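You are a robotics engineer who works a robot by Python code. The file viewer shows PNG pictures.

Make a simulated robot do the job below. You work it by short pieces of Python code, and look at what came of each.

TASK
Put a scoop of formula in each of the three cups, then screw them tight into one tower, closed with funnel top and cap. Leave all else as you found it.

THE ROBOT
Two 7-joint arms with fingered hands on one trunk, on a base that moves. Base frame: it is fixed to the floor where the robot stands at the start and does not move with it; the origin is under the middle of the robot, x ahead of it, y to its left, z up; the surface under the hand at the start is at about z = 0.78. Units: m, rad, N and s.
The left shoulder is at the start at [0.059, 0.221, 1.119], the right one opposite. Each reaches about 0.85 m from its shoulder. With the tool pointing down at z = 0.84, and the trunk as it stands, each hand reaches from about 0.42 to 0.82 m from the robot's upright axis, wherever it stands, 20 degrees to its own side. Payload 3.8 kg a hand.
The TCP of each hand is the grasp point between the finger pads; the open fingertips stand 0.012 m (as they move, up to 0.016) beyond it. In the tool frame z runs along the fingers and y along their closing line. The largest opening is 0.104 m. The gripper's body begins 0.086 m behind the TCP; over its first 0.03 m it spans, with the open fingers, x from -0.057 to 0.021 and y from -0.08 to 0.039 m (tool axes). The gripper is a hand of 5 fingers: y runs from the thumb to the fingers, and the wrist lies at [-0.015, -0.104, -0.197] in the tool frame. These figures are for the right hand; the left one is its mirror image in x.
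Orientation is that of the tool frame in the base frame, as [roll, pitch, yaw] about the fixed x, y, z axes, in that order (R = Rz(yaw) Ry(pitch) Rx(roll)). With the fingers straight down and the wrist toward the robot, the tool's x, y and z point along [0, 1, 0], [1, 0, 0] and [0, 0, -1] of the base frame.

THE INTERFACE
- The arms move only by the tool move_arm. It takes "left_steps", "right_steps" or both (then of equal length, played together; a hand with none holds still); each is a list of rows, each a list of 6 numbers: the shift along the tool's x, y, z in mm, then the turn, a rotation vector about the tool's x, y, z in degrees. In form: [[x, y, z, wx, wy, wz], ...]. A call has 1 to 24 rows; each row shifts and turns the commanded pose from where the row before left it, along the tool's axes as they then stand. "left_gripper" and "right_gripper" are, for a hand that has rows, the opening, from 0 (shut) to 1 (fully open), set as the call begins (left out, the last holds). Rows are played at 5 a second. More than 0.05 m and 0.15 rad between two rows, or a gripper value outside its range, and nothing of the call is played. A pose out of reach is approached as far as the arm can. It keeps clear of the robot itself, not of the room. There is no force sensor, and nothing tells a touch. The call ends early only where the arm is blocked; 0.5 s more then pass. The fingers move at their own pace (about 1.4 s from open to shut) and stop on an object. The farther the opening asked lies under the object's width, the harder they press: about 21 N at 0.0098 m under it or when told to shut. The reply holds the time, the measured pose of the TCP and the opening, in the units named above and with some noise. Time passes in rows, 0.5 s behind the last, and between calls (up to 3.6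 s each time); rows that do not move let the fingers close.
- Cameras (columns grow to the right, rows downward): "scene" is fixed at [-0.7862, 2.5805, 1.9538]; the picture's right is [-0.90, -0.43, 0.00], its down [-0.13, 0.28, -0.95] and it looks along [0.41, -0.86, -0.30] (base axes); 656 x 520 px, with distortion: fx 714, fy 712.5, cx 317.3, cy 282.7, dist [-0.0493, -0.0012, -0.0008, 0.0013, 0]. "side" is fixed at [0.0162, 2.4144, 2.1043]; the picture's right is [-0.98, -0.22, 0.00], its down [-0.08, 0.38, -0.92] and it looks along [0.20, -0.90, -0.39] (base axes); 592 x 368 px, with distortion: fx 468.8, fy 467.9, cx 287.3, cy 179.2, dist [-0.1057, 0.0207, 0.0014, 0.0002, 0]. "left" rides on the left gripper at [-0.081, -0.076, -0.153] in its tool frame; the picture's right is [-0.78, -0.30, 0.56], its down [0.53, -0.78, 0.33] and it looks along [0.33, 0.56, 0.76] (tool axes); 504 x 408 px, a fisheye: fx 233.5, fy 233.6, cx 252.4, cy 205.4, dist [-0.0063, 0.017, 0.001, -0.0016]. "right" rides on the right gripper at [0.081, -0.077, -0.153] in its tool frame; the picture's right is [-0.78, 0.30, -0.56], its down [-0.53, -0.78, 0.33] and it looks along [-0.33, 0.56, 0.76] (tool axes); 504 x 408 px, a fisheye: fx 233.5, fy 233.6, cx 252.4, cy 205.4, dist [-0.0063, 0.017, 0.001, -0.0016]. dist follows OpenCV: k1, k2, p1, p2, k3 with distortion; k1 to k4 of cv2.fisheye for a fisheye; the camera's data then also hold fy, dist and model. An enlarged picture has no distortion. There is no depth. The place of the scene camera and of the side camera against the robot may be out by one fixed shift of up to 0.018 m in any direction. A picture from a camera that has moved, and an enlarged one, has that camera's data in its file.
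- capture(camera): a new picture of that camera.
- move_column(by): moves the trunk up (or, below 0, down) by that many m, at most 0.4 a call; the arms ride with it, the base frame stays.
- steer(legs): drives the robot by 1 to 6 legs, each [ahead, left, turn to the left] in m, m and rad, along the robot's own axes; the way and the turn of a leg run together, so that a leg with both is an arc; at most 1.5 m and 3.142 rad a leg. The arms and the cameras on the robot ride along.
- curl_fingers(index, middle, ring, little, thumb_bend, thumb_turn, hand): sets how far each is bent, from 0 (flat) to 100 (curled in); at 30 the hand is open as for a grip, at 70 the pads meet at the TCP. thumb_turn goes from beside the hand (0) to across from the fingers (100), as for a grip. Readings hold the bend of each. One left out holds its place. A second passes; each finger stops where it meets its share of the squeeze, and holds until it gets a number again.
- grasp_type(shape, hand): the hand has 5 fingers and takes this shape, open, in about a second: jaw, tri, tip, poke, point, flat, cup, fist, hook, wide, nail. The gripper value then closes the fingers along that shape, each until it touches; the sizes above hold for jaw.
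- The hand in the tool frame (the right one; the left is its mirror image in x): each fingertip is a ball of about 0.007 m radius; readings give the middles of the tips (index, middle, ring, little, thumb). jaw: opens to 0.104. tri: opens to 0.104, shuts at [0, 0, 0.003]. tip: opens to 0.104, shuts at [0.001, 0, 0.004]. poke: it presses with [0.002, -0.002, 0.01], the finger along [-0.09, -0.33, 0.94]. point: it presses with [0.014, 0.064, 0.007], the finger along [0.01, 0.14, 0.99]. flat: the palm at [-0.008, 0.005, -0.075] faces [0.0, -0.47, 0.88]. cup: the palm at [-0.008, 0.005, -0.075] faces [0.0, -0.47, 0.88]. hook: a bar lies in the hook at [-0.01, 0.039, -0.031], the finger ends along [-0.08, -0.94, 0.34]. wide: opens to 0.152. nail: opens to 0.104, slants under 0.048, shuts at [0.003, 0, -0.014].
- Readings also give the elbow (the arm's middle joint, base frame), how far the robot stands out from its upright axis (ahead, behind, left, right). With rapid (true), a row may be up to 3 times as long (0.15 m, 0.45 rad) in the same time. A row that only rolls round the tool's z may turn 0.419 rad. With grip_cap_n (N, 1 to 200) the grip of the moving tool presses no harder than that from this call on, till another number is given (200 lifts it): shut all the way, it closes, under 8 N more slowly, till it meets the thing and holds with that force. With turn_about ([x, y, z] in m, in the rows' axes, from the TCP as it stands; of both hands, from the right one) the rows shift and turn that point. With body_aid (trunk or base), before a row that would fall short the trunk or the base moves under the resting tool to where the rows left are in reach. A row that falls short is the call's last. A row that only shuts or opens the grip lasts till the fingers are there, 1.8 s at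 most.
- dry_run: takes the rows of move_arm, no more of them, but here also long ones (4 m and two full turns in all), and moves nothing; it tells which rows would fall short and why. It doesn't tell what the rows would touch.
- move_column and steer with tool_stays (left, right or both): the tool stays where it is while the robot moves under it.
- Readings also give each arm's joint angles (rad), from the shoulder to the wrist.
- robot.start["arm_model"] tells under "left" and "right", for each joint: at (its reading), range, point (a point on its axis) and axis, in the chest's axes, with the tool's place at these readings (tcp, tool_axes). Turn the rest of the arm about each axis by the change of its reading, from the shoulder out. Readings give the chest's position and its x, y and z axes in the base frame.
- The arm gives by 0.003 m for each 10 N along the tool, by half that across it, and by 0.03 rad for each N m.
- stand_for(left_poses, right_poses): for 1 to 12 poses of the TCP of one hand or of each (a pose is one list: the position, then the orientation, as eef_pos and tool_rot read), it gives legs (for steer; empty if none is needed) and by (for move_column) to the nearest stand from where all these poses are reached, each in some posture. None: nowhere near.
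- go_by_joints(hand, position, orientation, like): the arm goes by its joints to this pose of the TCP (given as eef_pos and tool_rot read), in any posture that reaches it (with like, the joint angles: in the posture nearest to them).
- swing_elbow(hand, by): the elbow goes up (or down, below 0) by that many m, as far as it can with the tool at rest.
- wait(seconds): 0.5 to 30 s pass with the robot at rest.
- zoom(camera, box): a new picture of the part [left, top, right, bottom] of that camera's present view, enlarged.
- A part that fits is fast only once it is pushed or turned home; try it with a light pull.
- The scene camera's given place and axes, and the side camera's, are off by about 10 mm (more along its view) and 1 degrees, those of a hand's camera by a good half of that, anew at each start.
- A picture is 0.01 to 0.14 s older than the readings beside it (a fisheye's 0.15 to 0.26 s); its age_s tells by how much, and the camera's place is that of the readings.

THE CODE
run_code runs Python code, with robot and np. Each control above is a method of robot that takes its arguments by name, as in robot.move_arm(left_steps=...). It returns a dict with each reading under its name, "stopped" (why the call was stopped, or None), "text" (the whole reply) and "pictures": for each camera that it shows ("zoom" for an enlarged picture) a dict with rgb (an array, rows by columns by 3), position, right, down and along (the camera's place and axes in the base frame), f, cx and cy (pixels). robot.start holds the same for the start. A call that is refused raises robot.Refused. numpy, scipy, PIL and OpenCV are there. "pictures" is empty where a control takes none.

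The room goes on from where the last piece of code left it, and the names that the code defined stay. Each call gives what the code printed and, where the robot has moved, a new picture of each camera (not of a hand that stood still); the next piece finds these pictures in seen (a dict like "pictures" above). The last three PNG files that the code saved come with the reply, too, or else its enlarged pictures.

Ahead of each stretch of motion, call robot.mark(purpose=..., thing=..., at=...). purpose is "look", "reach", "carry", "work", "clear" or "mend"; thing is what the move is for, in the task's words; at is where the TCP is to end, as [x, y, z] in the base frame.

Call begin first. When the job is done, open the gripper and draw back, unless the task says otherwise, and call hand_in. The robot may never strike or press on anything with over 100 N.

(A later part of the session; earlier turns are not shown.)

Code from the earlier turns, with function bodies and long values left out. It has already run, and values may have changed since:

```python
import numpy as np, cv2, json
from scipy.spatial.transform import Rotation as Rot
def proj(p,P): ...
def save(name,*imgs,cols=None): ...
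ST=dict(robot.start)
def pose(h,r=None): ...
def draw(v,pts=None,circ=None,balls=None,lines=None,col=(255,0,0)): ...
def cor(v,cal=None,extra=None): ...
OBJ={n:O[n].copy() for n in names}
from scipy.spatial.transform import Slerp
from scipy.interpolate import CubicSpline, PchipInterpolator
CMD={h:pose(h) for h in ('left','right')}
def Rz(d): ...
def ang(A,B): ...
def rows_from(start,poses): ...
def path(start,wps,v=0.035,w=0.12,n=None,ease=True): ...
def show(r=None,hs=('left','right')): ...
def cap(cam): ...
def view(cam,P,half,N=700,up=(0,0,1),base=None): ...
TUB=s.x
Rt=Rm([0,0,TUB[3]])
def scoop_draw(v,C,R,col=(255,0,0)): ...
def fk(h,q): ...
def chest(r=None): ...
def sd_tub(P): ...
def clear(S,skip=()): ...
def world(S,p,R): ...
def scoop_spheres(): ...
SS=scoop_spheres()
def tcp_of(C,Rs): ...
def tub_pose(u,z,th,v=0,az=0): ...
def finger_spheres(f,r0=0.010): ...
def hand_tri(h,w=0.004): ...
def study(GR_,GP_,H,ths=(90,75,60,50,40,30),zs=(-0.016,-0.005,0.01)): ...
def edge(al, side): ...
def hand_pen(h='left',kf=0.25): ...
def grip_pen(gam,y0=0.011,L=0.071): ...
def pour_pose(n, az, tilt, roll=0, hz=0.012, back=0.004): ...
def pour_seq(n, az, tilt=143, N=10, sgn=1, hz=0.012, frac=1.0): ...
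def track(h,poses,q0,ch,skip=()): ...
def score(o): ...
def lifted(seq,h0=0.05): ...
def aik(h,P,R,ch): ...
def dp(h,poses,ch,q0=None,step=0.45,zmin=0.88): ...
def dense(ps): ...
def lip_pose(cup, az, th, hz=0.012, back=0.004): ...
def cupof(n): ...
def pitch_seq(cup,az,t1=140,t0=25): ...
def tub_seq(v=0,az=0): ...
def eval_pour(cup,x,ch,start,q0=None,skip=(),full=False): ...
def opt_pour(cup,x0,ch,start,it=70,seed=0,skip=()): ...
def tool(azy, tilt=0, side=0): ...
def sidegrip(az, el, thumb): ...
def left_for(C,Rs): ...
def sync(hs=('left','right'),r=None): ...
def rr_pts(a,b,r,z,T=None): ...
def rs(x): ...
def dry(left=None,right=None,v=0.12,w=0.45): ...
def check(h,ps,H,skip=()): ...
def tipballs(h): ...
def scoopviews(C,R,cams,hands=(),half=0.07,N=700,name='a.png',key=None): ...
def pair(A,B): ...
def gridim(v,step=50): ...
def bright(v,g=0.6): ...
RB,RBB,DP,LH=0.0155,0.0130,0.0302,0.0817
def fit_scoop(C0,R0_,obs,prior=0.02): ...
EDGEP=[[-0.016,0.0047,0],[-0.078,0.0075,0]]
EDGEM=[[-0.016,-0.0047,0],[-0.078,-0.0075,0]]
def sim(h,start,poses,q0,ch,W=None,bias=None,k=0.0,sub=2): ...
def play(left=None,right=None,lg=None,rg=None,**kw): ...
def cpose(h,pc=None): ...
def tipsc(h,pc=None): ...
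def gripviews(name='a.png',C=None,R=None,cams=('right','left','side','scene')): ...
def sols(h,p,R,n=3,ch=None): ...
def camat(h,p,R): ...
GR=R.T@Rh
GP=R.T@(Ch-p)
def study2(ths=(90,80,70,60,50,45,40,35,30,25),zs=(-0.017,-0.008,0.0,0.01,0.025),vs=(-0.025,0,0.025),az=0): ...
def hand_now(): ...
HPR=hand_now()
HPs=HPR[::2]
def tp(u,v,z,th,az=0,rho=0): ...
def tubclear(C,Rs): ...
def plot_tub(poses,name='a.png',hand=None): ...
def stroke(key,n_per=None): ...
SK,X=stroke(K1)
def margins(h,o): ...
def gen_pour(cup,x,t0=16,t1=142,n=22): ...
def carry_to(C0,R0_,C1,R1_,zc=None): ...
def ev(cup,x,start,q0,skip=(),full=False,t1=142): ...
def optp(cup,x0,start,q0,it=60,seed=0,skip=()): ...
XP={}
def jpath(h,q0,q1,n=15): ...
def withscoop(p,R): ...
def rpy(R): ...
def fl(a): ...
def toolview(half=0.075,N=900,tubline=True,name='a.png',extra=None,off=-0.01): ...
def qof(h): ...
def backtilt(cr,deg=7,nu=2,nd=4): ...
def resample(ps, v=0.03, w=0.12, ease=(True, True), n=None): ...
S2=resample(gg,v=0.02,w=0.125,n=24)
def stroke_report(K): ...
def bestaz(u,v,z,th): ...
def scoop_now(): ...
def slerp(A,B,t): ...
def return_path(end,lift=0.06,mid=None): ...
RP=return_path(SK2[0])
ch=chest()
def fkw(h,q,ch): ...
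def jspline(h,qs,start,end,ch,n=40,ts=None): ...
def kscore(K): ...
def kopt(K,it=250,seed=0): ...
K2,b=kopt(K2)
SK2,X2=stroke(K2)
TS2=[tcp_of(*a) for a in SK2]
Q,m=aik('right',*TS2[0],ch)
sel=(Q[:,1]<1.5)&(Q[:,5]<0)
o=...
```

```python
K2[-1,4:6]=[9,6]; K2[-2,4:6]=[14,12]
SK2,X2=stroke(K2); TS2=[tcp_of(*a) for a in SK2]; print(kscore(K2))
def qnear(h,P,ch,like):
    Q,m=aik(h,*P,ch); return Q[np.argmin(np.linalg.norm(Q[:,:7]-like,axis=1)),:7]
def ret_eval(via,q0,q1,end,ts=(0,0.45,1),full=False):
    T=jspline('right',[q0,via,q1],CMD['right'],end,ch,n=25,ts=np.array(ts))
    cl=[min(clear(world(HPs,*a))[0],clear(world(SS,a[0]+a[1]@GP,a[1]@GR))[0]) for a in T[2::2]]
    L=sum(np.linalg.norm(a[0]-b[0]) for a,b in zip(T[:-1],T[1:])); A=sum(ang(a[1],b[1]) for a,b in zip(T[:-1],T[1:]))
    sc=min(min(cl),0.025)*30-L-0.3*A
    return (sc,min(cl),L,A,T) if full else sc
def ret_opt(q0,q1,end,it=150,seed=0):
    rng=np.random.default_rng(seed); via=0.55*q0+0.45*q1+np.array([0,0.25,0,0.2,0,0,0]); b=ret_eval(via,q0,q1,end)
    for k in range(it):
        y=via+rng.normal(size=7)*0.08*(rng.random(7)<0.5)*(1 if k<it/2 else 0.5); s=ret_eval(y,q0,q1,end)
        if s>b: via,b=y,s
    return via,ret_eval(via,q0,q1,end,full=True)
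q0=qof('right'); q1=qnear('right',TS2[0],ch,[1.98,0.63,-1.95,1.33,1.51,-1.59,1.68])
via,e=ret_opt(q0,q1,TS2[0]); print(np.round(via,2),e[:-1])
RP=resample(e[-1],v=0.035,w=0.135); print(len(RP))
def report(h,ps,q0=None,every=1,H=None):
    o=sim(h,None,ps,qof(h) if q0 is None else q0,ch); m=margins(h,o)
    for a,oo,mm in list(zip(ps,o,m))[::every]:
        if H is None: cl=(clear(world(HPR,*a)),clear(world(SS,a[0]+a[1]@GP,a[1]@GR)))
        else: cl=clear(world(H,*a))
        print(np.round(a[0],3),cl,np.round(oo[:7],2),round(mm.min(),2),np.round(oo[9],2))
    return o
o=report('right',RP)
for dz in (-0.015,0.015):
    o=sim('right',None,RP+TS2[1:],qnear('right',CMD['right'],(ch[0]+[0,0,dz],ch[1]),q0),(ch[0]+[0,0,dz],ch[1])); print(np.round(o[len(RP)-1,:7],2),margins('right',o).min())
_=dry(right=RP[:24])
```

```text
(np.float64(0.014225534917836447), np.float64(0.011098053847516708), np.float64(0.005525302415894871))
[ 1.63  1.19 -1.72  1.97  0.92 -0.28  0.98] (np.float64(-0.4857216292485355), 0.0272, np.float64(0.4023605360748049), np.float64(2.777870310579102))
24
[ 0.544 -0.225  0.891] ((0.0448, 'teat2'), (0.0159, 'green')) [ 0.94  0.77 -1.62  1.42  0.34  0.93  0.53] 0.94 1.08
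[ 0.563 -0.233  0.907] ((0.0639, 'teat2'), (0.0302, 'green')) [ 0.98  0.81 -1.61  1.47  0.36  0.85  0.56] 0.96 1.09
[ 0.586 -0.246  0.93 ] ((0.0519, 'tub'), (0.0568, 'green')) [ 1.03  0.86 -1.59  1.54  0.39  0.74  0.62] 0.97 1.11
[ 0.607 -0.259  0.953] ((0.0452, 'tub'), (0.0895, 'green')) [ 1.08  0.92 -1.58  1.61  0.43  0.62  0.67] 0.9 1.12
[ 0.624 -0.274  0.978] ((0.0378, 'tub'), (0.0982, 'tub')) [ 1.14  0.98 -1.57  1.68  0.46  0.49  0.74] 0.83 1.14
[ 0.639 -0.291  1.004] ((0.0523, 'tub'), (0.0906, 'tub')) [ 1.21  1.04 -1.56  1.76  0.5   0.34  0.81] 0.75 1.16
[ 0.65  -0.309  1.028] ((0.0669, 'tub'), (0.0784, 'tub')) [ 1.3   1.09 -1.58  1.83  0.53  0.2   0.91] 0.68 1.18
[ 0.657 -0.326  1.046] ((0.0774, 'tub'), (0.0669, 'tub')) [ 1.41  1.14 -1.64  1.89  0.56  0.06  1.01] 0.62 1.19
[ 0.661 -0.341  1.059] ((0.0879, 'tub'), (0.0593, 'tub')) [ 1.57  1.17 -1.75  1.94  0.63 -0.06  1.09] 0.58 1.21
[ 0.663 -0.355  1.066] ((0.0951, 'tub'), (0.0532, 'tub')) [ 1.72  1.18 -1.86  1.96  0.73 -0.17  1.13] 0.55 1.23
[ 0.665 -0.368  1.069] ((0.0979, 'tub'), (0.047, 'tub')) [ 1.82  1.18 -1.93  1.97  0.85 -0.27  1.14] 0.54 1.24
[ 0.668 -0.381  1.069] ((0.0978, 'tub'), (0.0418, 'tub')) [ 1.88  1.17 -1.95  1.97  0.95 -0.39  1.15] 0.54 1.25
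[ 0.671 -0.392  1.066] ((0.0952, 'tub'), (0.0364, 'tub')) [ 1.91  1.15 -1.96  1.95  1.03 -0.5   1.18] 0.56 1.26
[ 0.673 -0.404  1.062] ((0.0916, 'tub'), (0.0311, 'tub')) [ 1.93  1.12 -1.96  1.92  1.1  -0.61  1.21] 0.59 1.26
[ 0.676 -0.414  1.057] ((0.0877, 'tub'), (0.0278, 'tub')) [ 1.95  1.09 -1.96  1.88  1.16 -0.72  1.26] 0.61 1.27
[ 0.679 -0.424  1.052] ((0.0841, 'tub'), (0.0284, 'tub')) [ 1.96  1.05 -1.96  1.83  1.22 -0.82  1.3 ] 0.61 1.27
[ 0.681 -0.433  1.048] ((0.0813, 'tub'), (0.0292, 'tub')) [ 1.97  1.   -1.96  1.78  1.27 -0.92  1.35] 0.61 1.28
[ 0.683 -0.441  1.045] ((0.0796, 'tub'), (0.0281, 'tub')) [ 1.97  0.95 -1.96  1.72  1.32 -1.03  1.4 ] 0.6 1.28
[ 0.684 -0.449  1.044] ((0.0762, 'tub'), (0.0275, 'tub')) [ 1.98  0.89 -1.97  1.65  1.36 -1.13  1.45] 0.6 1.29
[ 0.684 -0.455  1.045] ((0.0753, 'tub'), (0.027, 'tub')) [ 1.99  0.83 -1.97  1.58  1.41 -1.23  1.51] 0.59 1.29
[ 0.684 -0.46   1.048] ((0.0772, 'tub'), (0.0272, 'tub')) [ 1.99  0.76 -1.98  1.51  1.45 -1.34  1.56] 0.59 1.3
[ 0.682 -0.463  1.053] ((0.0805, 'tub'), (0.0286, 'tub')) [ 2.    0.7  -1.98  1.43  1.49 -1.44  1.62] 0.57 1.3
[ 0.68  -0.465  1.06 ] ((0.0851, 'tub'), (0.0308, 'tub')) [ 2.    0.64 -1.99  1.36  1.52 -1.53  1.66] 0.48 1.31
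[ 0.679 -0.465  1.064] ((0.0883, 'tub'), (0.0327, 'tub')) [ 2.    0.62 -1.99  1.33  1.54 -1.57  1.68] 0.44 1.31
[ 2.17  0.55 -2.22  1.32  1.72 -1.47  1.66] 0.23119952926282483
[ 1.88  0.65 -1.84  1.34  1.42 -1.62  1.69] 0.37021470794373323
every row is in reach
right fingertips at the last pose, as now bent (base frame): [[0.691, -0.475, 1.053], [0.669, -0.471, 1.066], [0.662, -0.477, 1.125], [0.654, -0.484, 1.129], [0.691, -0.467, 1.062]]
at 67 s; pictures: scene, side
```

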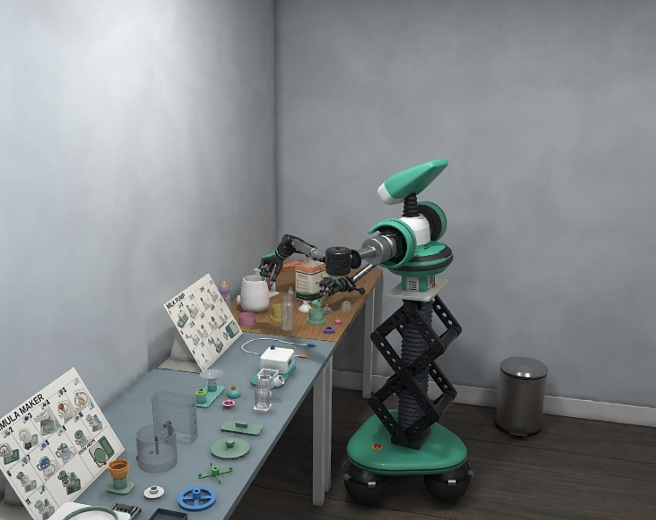

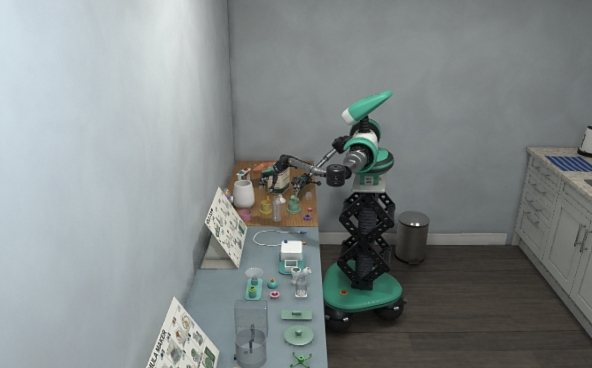

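```python
robot.mark(purpose='carry',thing='empty scoop back to the formula tub',at=[float(t) for t in RP[-1][0]])
r=play(right=RP); show()
v1,im1=toolview(name=None,half=0.10)
Rc=cap('right'); v2=view('right',[TUB[0],TUB[1],0.897],0.1,N=900,base=Rc,up=Rt[:,0]); w=cor(bright(v2,0.7))
w['im']=draw(w,lines=[rr_pts(TUB[4],TUB[5],TUB[6],TUB[2]),rr_pts(0.049,0.073,0.016,0.897)],col=(0,0,255))
w['im']=draw(w,lines=[np.array([a[0] for a in SK2[7:18]])],col=(255,0,0)); w['im']=draw(w,lines=[np.array([a[0] for a in SK[7:18]])],col=(0,255,0))
save('a.png',im1,w['im'])
```

```text
t 72.5 stopped None chest [0.0968, -0.209, 1.2287]
left [0.641  0.1015 1.0326] err mm [1.  1.5 2.6] deg [ 0.2 -0.3 -0. ] w 0.0519 bend [49.0, 50.0, 95.0, 96.0, 51.0, 100.0] q [1.518, 1.361, -1.459, 1.974, 1.18, -0.92, -0.037] elbow [0.2378, 0.287, 1.2169]
right [ 0.6795 -0.4651  1.0646] err mm [ 0.6 -0.3  0.7] deg [-0.2 -0.1 -0.1] w 0.0 bend [60.0, 73.0, 97.0, 97.0, 73.0, 98.0] q [2.004, 0.621, -1.979, 1.332, 1.531, -1.58, 1.686] elbow [0.3683, -0.5847, 1.3053]
at 72 s; pictures: scene, right, side, a.png
```

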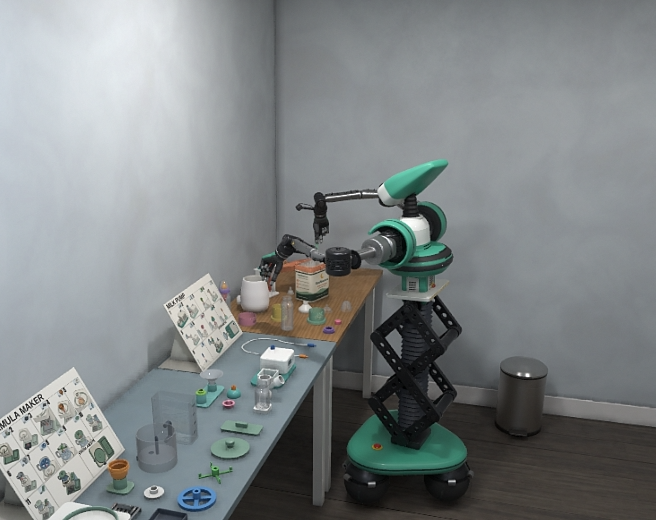

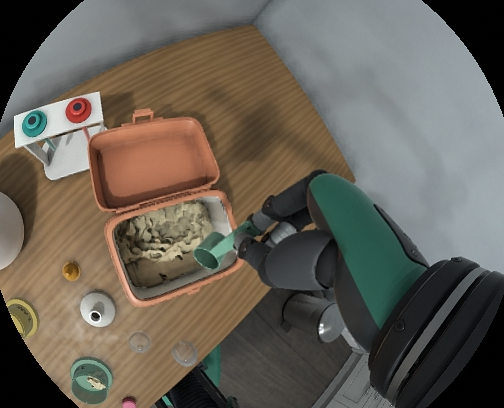

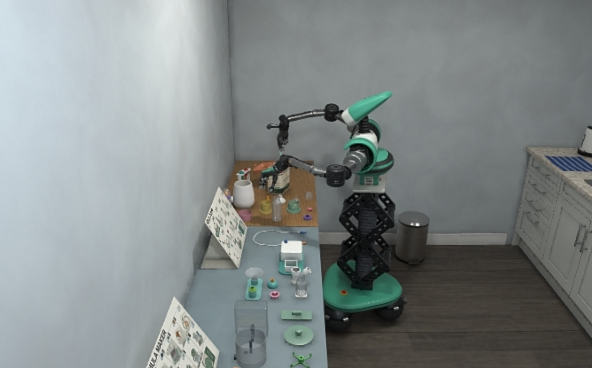

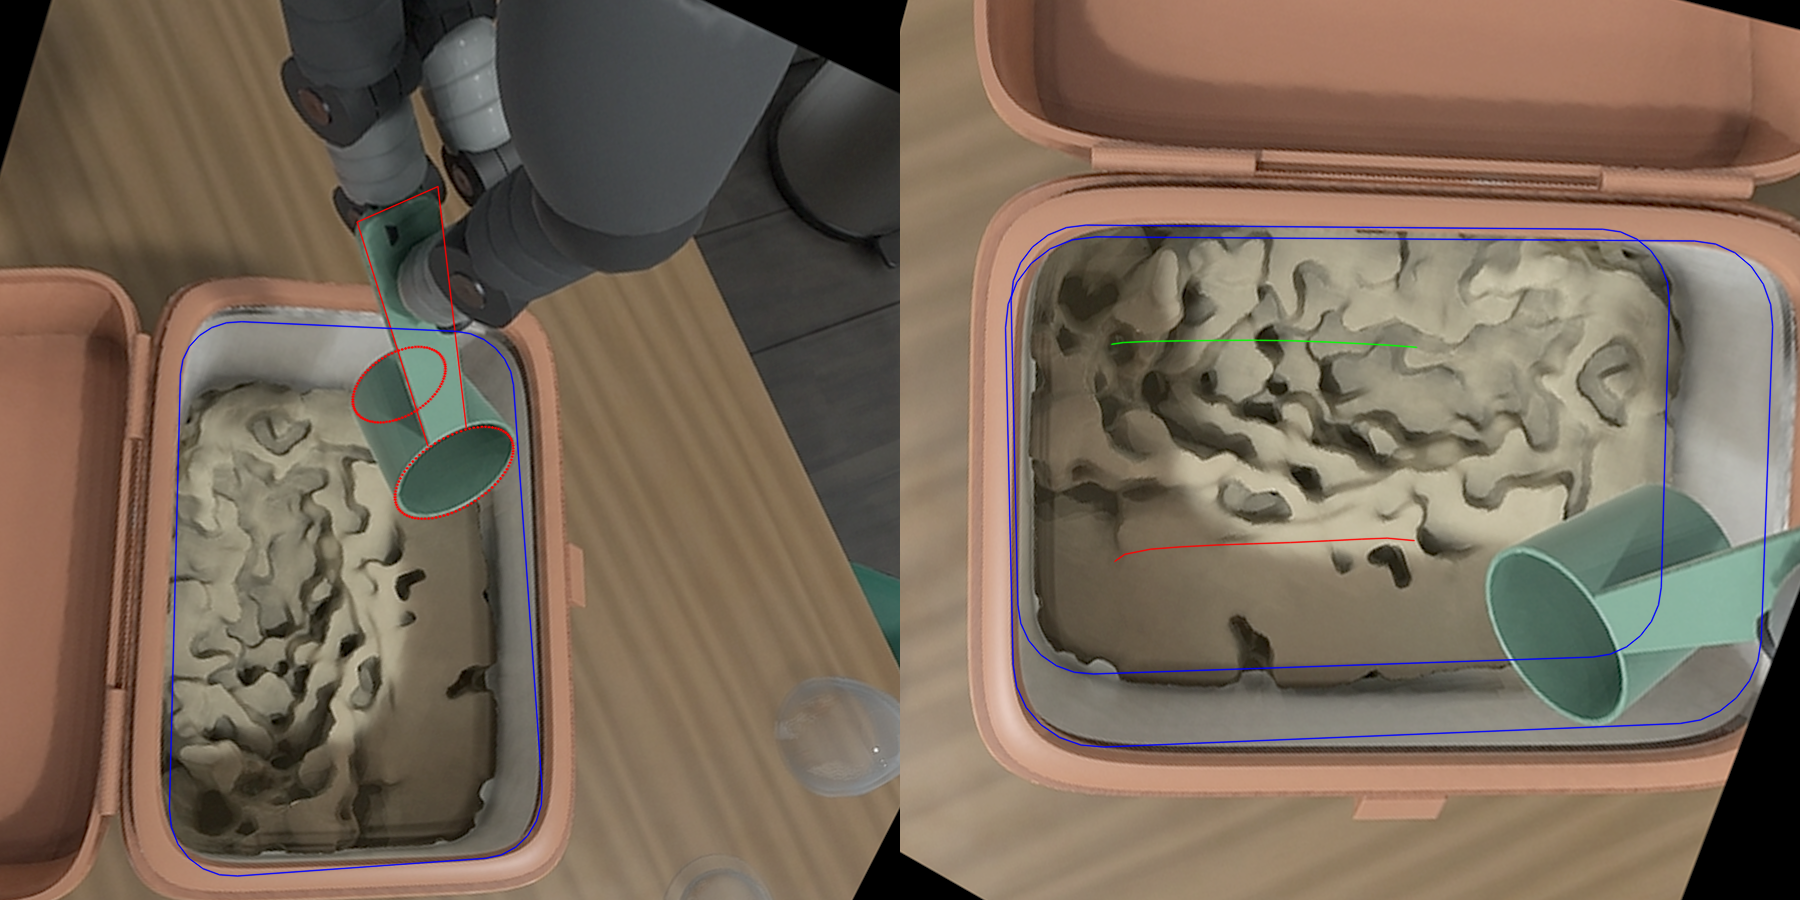

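```python
K2b=K2.copy(); K2b[2:6,2]+=[0.001,0.002,0.002,0.002]; K2b[5:7,0]-=0.001
SK2,X2=stroke(K2b); TS2=[tcp_of(*a) for a in SK2]; print(kscore(K2b),len(TS2))
ch=chest(); o=sim('right',None,TS2,qof('right'),ch); print(margins('right',o).min(0).round(2))
rr=np.array(rows_from(CMD['right'],TS2[1:])); print(np.c_[np.linalg.norm(rr[:,:3],axis=1),np.linalg.norm(rr[:,3:],axis=1)].round(1).T)
robot.mark(purpose='work',thing='second scoop of formula from the tub',at=[float(t) for t in TS2[-1][0]])
r=play(right=TS2[1:]); show()
def fillviews():
    v1,im1=toolview(name=None,N=700); C,Rs=scoop_now(); ims=[im1]
    for cam in ['scene','side']:
        ims.append(view(cam,C,0.06,N=700)['rgb'])
    save('a.png',*ims)
fillviews()
```

```text
(np.float64(0.014669265994986634), np.float64(0.010859496615793303), np.float64(0.006549889216145578)) 25
[0.97 0.8  0.46 0.7  0.79 0.43 1.14]
[[19.9 18.7 16.9 14.3 12.3 12.6 11.2  7.8  4.1  4.4  4.6  4.3  3.4  3.5  2.   2.1  5.1  7.1  8.3  9.2 10.6 12.9 16.  18.7]
 [ 5.1  4.3  3.1  1.5  0.8  1.9  2.3  1.9  1.7  3.   3.8  4.   4.7  6.   5.4  5.2  4.9  3.8  3.7  4.5  4.8  4.4  5.3  6.3]]
t 77.8 stopped None chest [0.0976, -0.2086, 1.2335]
left [0.6412 0.1017 1.0322] err mm [1.2 1.7 2.2] deg [ 0.2 -0.3 -0. ] w 0.0519 bend [49.0, 50.0, 95.0, 96.0, 51.0, 100.0] q [1.504, 1.358, -1.456, 1.97, 1.173, -0.913, -0.035] elbow [0.2383, 0.2864, 1.2251]
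right [ 0.6818 -0.4514  1.0291] err mm [-1.2  0.5 -0.3] deg [ 0.3 -0.1 -0.1] w 0.0 bend [60.0, 73.0, 97.0, 97.0, 74.0, 98.0] q [1.607, 0.944, -1.621, 1.248, 2.058, -1.229, 1.546] elbow [0.3211, -0.6531, 1.2232]
at 78 s; pictures: scene, right, side
```

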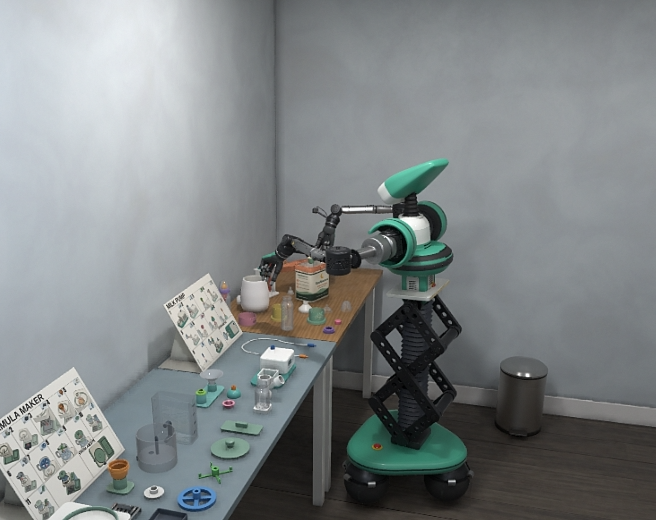

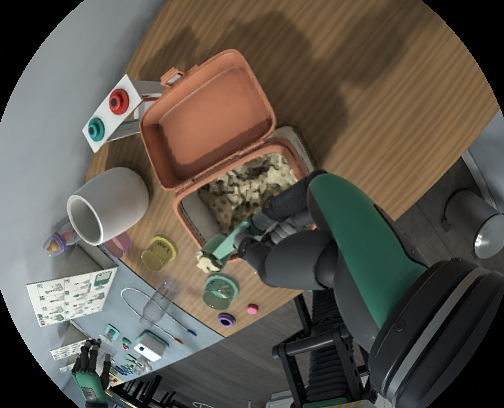

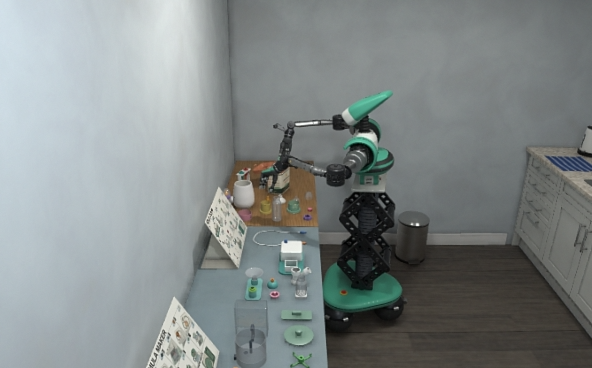

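View /tmp/a.png

```text
The path /tmp/a.png does not exist. Please provide a valid path.
```

```python
import os; print(os.getcwd())
v1,im1=toolview(name=None,N=700,half=0.06); C,Rs=scoop_now(); ims=[im1]
for cam in ['scene','side']:
    ims.append(view(cam,C,0.06,N=700)['rgb'])
save('b.png',*ims)
```

```text
/workdir/runs/start0
at 78 s; pictures: none, as the robot has not moved
```

```python
import time
for f in ['a.png','b.png']: print(f,os.path.getsize(f),time.time()-os.path.getmtime(f))
print([i.shape for i in ims])
save('c.png',ims[0]); save('d.png',ims[1],ims[2])
```

```text
a.png 1354413 23.321353435516357
b.png 1305040 8.501472473144531
[(700, 700, 3), (700, 700, 3), (700, 700, 3)]
at 78 s; pictures: c.png, d.png
```

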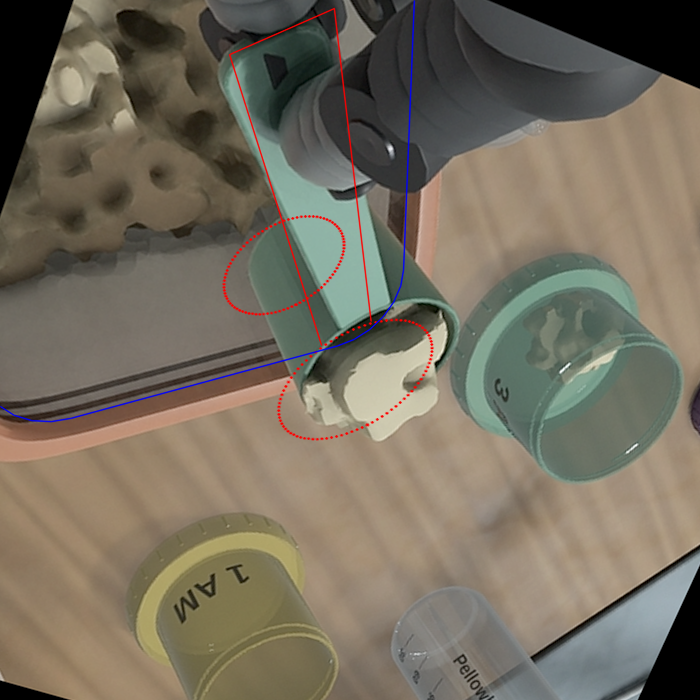

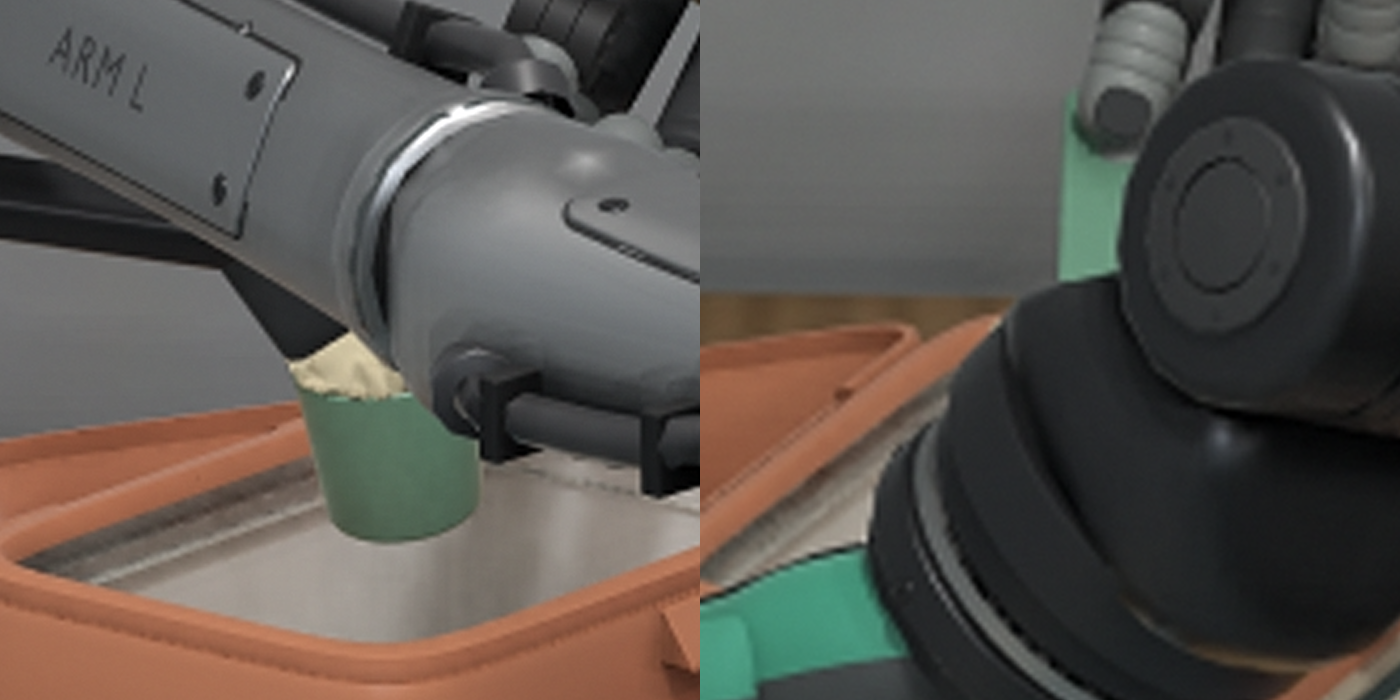

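```python
Rc=cap('right'); p,R=cpose('right',Rc); C,Rs=p+R@GP,R@GR
vA=view('right',C-0.025*Rs[:,0],0.055,N=1000,base=Rc,up=-R[:,2])
def grid(im,step=100):
    im=im.copy()
    for k in range(0,im.shape[1],step):
        for j in range(0,im.shape[0],step): cv2.drawMarker(im,(k,j),(255,255,0),0,8,1)
        cv2.putText(im,str(k),(k+2,12),0,0.4,(255,255,0)); cv2.putText(im,str(k),(2,k+12),0,0.4,(255,255,0))
    return im
save('c.png',grid(bright(vA,0.7)['rgb']))
vB=view('scene',C-0.01*Rs[:,2],0.06,N=700); w=cor(vB); save('d.png',grid(scoop_draw(w,C,Rs)))
print(EDGEM,EDGEP,RB,RBB,DP,LH); print(np.round(ST['right_fingertips'],4)); print(np.round((np.array(ST['right_fingertips'])-pose('right')[0])@pose('right')[1],4))
```

```text
[[-0.016, -0.0047, 0], [-0.078, -0.0075, 0]] [[-0.016, 0.0047, 0], [-0.078, 0.0075, 0]] 0.0155 0.013 0.0302 0.0817
[[ 0.0071  0.0167  0.0064]
 [-0.0106 -0.0003 -0.0016]
 [-0.0241 -0.0132 -0.0579]
 [-0.0354 -0.0122 -0.0622]
 [ 0.0099  0.0067 -0.0018]]
[[-0.8253  0.5306  0.8704]
 [-0.8467  0.5394  0.8588]
 [-0.8748  0.5902  0.8707]
 [-0.8866  0.5905  0.8738]
 [-0.826   0.5425  0.8646]]
at 78 s; pictures: c.png, d.png
```

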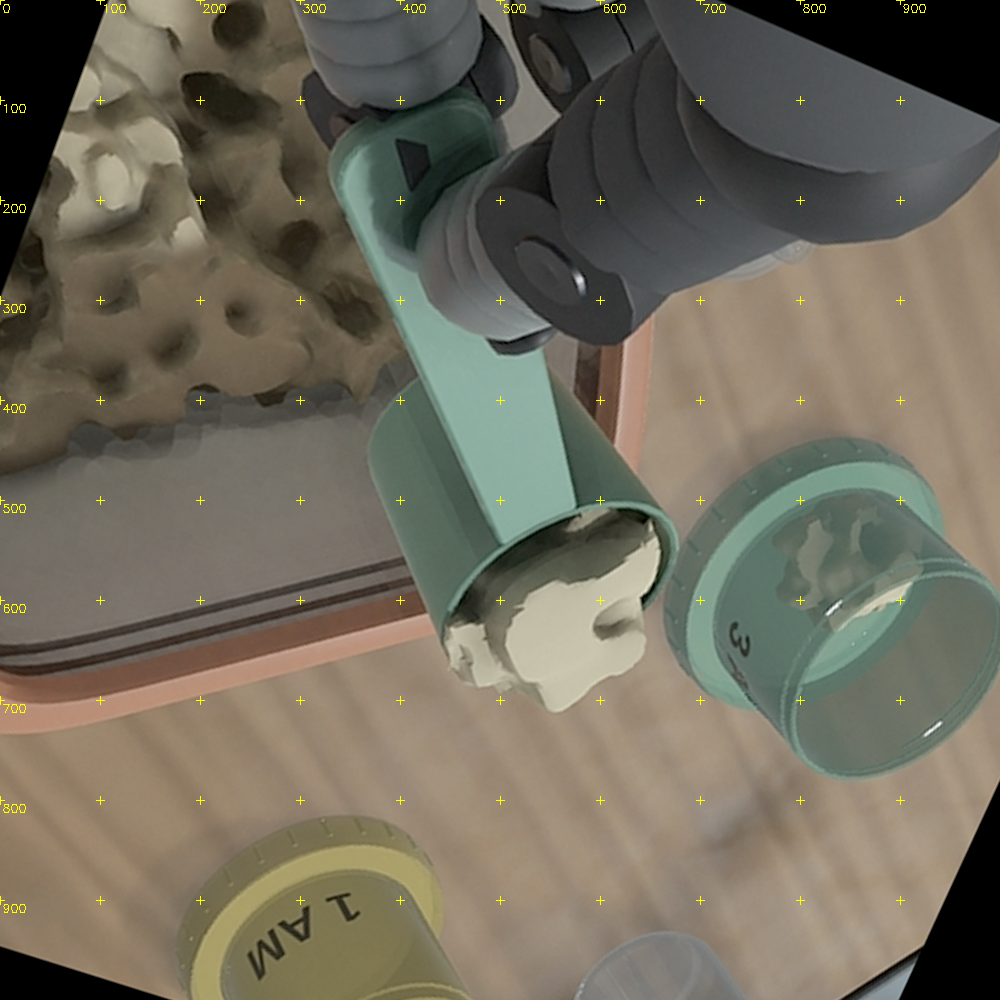

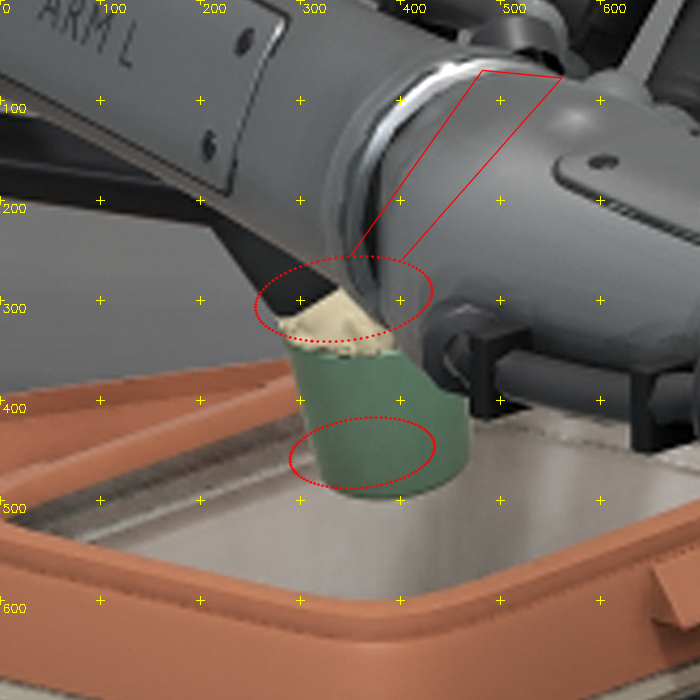

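```python
obs=[(vA,'rim',[441,678,501,None],0.0003),(vA,'bot',[368,None,None,None],0.0005),
     (vA,'line',(EDGEP if False else EDGEM,[(498,538),(420,360),(345,200)]),0.0003),(vA,'line',(EDGEP,[(577,505),(543,352)]),0.0003),
     (vA,'end',np.array([405,105]),0.001),
     (vB,'rim',[285,None,None,356],0.001),(vB,'bot',[320,470,None,499],0.001)]
# which edge is which
print(proj(cor(vA),C+np.array(EDGEM)@Rs.T),proj(cor(vA),C+np.array(EDGEP)@Rs.T))
C1,R1=fit_scoop(C,Rs,obs)
GPn=R.T@(C1-p); GRn=R.T@R1; print(GPn-GP,np.degrees(Rot.from_matrix(GR.T@GRn).as_rotvec()))
w=cor(bright(vA,0.7)); save('c.png',scoop_draw(w,C1,R1)); save('d.png',scoop_draw(cor(vB),C1,R1))
```

```text
[[471.5674 563.6361]
 [354.5044 181.0028]] [[545.5619 529.2059]
 [505.7307 116.8758]]
res [ 0.8 -0.7  0.2  0.2  0.9 -0.1  0.8 -1.  -1.  -0.4  0.7  0.2 -0.8  0.6  0.6  0.1]
[-0.006  -0.0002 -0.0001] [ 1.561  -0.4469  5.0233]
at 78 s; pictures: c.png, d.png
```

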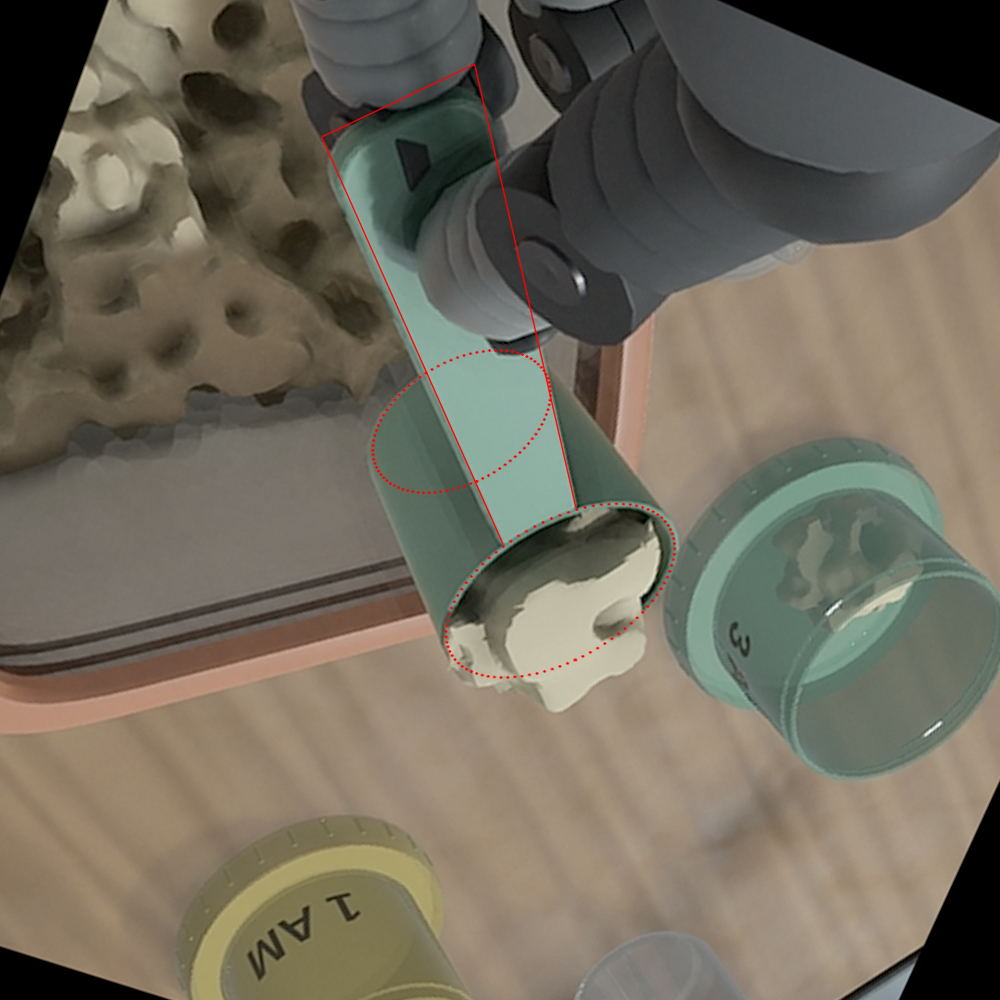

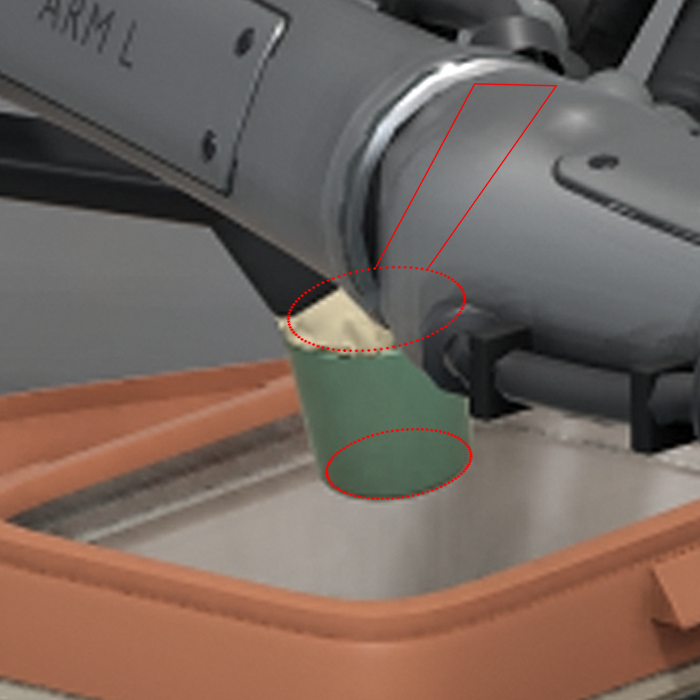

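```python
GR_old,GP_old=GR.copy(),GP.copy(); GR,GP=GRn,GPn
def gen_pour(cup,x,t0=16,t1=142,n=22):
    ths=np.linspace(t0,t1,n); kn=[t0,50,90,t1]; ps=PchipInterpolator(kn,x[:4])(ths); ro=PchipInterpolator(kn,[0,x[4],x[5],x[6]])(ths); out=[]
    bk=PchipInterpolator([t0,55,100,t1],[-0.006,0.003,0.012,0.014])(ths)
    for th,a,r_,b_ in zip(ths,ps,ro,bk):
        C,Rs=lip_pose(cup,a,th,hz=0.008+0.016*max(0,(45-th)/29),back=b_); out.append((C,Rs@Rz(r_+5)))
    return out
ch=chest(); q0=qof('right'); start=scoop_now(); cup=cupof('yellow')
e=ev(cup,XP['yellow'],start,q0,full=True); print(e[:-1])
x,e=optp(cup,XP['yellow'],start,q0,it=60); print(np.round(x),e[:-1])
```

```text
(np.float64(0.26928810294837846), np.float64(0.5202074880204148), np.int64(7), (0.033, 'green'), np.float64(3.005059632873474), np.float64(0.18467544206737074))
[ 97. 156. 171. 197. -35. -29.   2.] (np.float64(0.284282104854842), np.float64(0.424271974751091), np.int64(3), (0.0347, 'tub'), np.float64(2.7260913753022336), np.float64(0.22577190632942556))
at 78 s; pictures: none, as the robot has not moved
```

```python
gg=gen_pour(cup,x,n=64); cr=backtilt(carry_to(*start,*gg[0],zc=1.012)); P1=resample([CMD['right']]+[tcp_of(*a) for a in cr],v=0.022,w=0.1)
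S2=resample(gg,v=0.02,w=0.13); P2=[tcp_of(*a) for a in S2]; print(len(P1),len(P2))
LW=world(hand_tri('left',0.052),*pose('left'))
o=sim('right',None,P1+P2,q0,ch); m=margins('right',o)
for a,oo,mm in zip(P1+P2,o,m):
    C,Rs=a[0]+a[1]@GP,a[1]@GR; A=world(HPR,*a)
    print(np.round(C,3),round(np.degrees(np.arccos(Rs[2,2]))),clear(A),clear(world(SS,C,Rs)),round(pair(A,LW),3),np.round(oo[:7],2),round(mm.min(),2),round(oo[9],2))
```

```text
17 22
[ 0.688 -0.386  1.004] 12 (0.0377, 'tub') (0.0195, 'tub') 0.489 [ 1.58  0.94 -1.61  1.23  2.09 -1.22  1.52] 0.78 1.22
[ 0.689 -0.37   1.003] 8 (0.0355, 'tub') (0.0101, 'tub') 0.475 [ 1.54  0.93 -1.59  1.23  2.13 -1.17  1.49] 0.73 1.21
[ 0.69  -0.349  1.004] 7 (0.0367, 'tub') (0.012, 'tub') 0.455 [ 1.54  0.91 -1.59  1.26  2.14 -1.14  1.52] 0.73 1.21
[ 0.692 -0.328  1.004] 7 (0.0381, 'tub') (0.0153, 'tub') 0.434 [ 1.54  0.88 -1.6   1.28  2.12 -1.11  1.56] 0.74 1.21
[ 0.693 -0.307  1.003] 7 (0.0374, 'tub') (0.0306, 'tub') 0.414 [ 1.55  0.85 -1.61  1.29  2.1  -1.09  1.6 ] 0.76 1.21
[ 0.695 -0.286  1.003] 7 (0.0344, 'tub') (0.042, 'tub') 0.394 [ 1.55  0.82 -1.61  1.3   2.09 -1.07  1.64] 0.78 1.21
[ 0.696 -0.266  1.003] 8 (0.028, 'tub') (0.0445, 'tub') 0.374 [ 1.56  0.78 -1.62  1.31  2.07 -1.05  1.68] 0.79 1.21
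[ 0.698 -0.245  1.002] 8 (0.0277, 'tub') (0.0524, 'tub') 0.354 [ 1.56  0.74 -1.63  1.31  2.06 -1.03  1.71] 0.81 1.21
[ 0.699 -0.224  1.   ] 8 (0.0318, 'tub') (0.0647, 'tub') 0.334 [ 1.57  0.69 -1.64  1.3   2.04 -1.01  1.75] 0.82 1.21
[ 0.7   -0.204  0.993] 8 (0.0285, 'tub') (0.0767, 'tub') 0.318 [ 1.56  0.65 -1.65  1.28  2.03 -0.98  1.77] 0.84 1.21
[ 0.702 -0.187  0.982] 8 (0.0183, 'tub') (0.0859, 'warmer') 0.304 [ 1.55  0.6  -1.66  1.26  2.01 -0.96  1.78] 0.85 1.21
[ 0.703 -0.17   0.969] 8 (0.0139, 'tub') (0.0805, 'warmer') 0.293 [ 1.53  0.56 -1.66  1.23  2.   -0.93  1.79] 0.86 1.2
[ 0.704 -0.155  0.954] 9 (0.0213, 'tub') (0.0772, 'warmer') 0.283 [ 1.51  0.51 -1.68  1.2   1.99 -0.9   1.8 ] 0.85 1.19
[ 0.705 -0.141  0.937] 11 (0.0349, 'tub') (0.0628, 'yellow') 0.274 [ 1.51  0.45 -1.7   1.16  1.96 -0.89  1.82] 0.81 1.19
[ 0.706 -0.128  0.92 ] 12 (0.0484, 'tub') (0.0453, 'yellow') 0.267 [ 1.5   0.39 -1.73  1.12  1.93 -0.87  1.84] 0.77 1.19
[ 0.707 -0.117  0.905] 14 (0.0594, 'tub') (0.0307, 'yellow') 0.262 [ 1.49  0.34 -1.75  1.08  1.91 -0.87  1.86] 0.73 1.19
[ 0.707 -0.112  0.898] 16 (0.0663, 'tub') (0.023, 'yellow') 0.259 [ 1.5   0.31 -1.77  1.07  1.89 -0.87  1.88] 0.72 1.19
[ 0.708 -0.112  0.897] 18 (0.0662, 'warmer') (0.0218, 'yellow') 0.258 [ 1.51  0.29 -1.78  1.05  1.87 -0.88  1.86] 0.7 1.19
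[ 0.709 -0.113  0.895] 22 (0.06, 'warmer') (0.0196, 'yellow') 0.255 [ 1.53  0.27 -1.8   1.03  1.83 -0.89  1.81] 0.67 1.2
[ 0.711 -0.112  0.892] 27 (0.0528, 'warmer') (0.0169, 'yellow') 0.251 [ 1.55  0.25 -1.82  1.04  1.77 -0.86  1.76] 0.65 1.2
[ 0.713 -0.112  0.889] 32 (0.0466, 'warmer') (0.0141, 'yellow') 0.248 [ 1.56  0.25 -1.84  1.07  1.71 -0.81  1.72] 0.65 1.2
[ 0.715 -0.111  0.885] 37 (0.0417, 'warmer') (0.0113, 'yellow') 0.236 [ 1.57  0.27 -1.87  1.11  1.64 -0.73  1.68] 0.67 1.2
[ 0.716 -0.11   0.881] 42 (0.0381, 'warmer') (0.0084, 'yellow') 0.226 [ 1.57  0.28 -1.89  1.15  1.57 -0.65  1.65] 0.67 1.2
[ 0.716 -0.109  0.879] 48 (0.036, 'warmer') (0.0071, 'yellow') 0.216 [ 1.58  0.29 -1.93  1.19  1.48 -0.57  1.64] 0.64 1.21
[ 0.717 -0.108  0.877] 55 (0.0367, 'warmer') (0.0071, 'yellow') 0.202 [ 1.61  0.29 -1.98  1.24  1.34 -0.51  1.7 ] 0.59 1.21
[ 0.717 -0.108  0.875] 61 (0.0403, 'warmer') (0.0072, 'yellow') 0.19 [ 1.64  0.29 -2.03  1.3   1.13 -0.47  1.84] 0.54 1.22
[ 0.717 -0.107  0.872] 68 (0.0456, 'warmer') (0.008, 'yellow') 0.18 [ 1.64  0.3  -2.04  1.36  0.86 -0.48  2.  ] 0.52 1.22
[ 0.717 -0.107  0.869] 75 (0.0495, 'warmer') (0.0093, 'yellow') 0.173 [ 1.61  0.32 -2.02  1.42  0.61 -0.53  2.11] 0.55 1.21
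[ 0.717 -0.106  0.866] 82 (0.0548, 'warmer') (0.0077, 'yellow') 0.171 [ 1.57  0.33 -2.    1.47  0.38 -0.59  2.16] 0.57 1.2
[ 0.717 -0.106  0.865] 89 (0.0613, 'warmer') (0.007, 'yellow') 0.171 [ 1.53  0.34 -1.98  1.51  0.19 -0.64  2.2 ] 0.58 1.19
[ 0.716 -0.105  0.865] 96 (0.0653, 'yellow') (0.007, 'yellow') 0.17 [ 1.5   0.35 -1.98  1.54  0.02 -0.69  2.21] 0.58 1.18
[ 0.715 -0.104  0.865] 102 (0.0649, 'yellow') (0.007, 'yellow') 0.172 [ 1.47  0.36 -1.99  1.56 -0.13 -0.74  2.22] 0.58 1.17
[ 0.714 -0.104  0.864] 109 (0.0641, 'yellow') (0.0071, 'yellow') 0.18 [ 1.45  0.35 -2.01  1.58 -0.27 -0.79  2.21] 0.56 1.17
[ 0.713 -0.104  0.863] 115 (0.0627, 'yellow') (0.0072, 'yellow') 0.192 [ 1.43  0.34 -2.03  1.58 -0.41 -0.85  2.2 ] 0.53 1.16
[ 0.712 -0.103  0.863] 121 (0.0607, 'yellow') (0.0071, 'yellow') 0.195 [ 1.4   0.32 -2.06  1.57 -0.53 -0.93  2.19] 0.5 1.15
[ 0.71  -0.103  0.862] 128 (0.058, 'yellow') (0.007, 'yellow') 0.195 [ 1.37  0.3  -2.1   1.55 -0.64 -1.01  2.17] 0.47 1.14
[ 0.709 -0.103  0.86 ] 134 (0.0547, 'yellow') (0.007, 'yellow') 0.196 [ 1.33  0.26 -2.14  1.51 -0.75 -1.1   2.16] 0.43 1.13
[ 0.709 -0.103  0.859] 139 (0.046, 'green') (0.007, 'yellow') 0.199 [ 1.29  0.23 -2.17  1.46 -0.84 -1.18  2.14] 0.4 1.12
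[ 0.708 -0.103  0.859] 142 (0.0376, 'green') (0.0071, 'yellow') 0.2 [ 1.27  0.21 -2.18  1.42 -0.88 -1.22  2.14] 0.38 1.11
at 78 s; pictures: none, as the robot has not moved
```

```python
def armS(h,q,ch):
    p,R,pts,_=fk(h,q); P=pts@ch[1].T+ch[0]; t=np.linspace(0,1,10)[:,None]
    return np.r_[np.c_[P[3]+t*(P[5]-P[3]),np.full(10,0.042)],[[*P[3],0.075]]]
C0,R0_=start; C1,R1=gg[0]
cr=backtilt(path(start,[(np.array([0.699,-0.205,1.008]),slerp(R0_,R1,0.55)),(C1,R1)],v=0.02,w=0.09))
P1=resample([CMD['right']]+[tcp_of(*a) for a in cr],v=0.024,w=0.1)
o=sim('right',None,P1+P2,q0,ch); print(len(P1),margins('right',o).min())
print([clear(world(HPR,*a))[0] for a in P1]); print([clear(world(SS,a[0]+a[1]@GP,a[1]@GR))[0] for a in P1]); print([clear(armS('right',q[:7],ch)) for q in o[::3]])
robot.mark(purpose='carry',thing='scoop of formula to the yellow cup',at=[float(t) for t in P1[-1][0]])
r=play(right=P1); show()
v1,im1=toolview(name=None,tubline=False,half=0.08)
w=cor(v1); w['im']=im1; cu=cupof('yellow'); im1=draw(w,circ=[(cu,OBJ['yellow'][3])],col=(0,0,255))
v2=view('left',cu+[0,0,0.02],0.09,N=900)
save('a.png',im1,v2['rgb'])
```

```text
16 0.38466577892672627
[0.0379, 0.0365, 0.0389, 0.0419, 0.0404, 0.0349, 0.0328, 0.0375, 0.0428, 0.0378, 0.0309, 0.0304, 0.0395, 0.0507, 0.06, 0.0663]
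[0.0196, 0.0116, 0.0148, 0.0216, 0.0404, 0.0479, 0.0538, 0.0668, 0.0839, 0.0914, 0.0829, 0.0788, 0.0733, 0.0512, 0.0328, 0.023]
[(0.204, 'tub'), (0.177, 'tub'), (0.1769, 'tub'), (0.172, 'tub'), (0.1248, 'tub'), (0.102, 'tub'), (0.1232, 'tub'), (0.1142, 'tub'), (0.1152, 'tub'), (0.1273, 'tub'), (0.1404, 'tub'), (0.1105, 'green'), (0.0621, 'green')]
t 81.6 stopped None chest [0.0968, -0.2095, 1.2302]
left [0.6409 0.1017 1.0326] err mm [0.9 1.7 2.6] deg [ 0.2 -0.3 -0. ] w 0.0519 bend [49.0, 50.0, 95.0, 96.0, 51.0, 100.0] q [1.51, 1.36, -1.452, 1.974, 1.178, -0.92, -0.038] elbow [0.2386, 0.2886, 1.2193]
right [ 0.7039 -0.1734  0.9251] err mm [-0.9 -1.8 -0.4] deg [-0.2  0.  -0.1] w 0.0 bend [60.0, 73.0, 97.0, 97.0, 74.0, 98.0] q [1.524, 0.319, -1.791, 1.087, 1.899, -0.86, 1.895] elbow [0.4145, -0.5026, 1.1902]
at 82 s; pictures: scene, right, side, a.png
```

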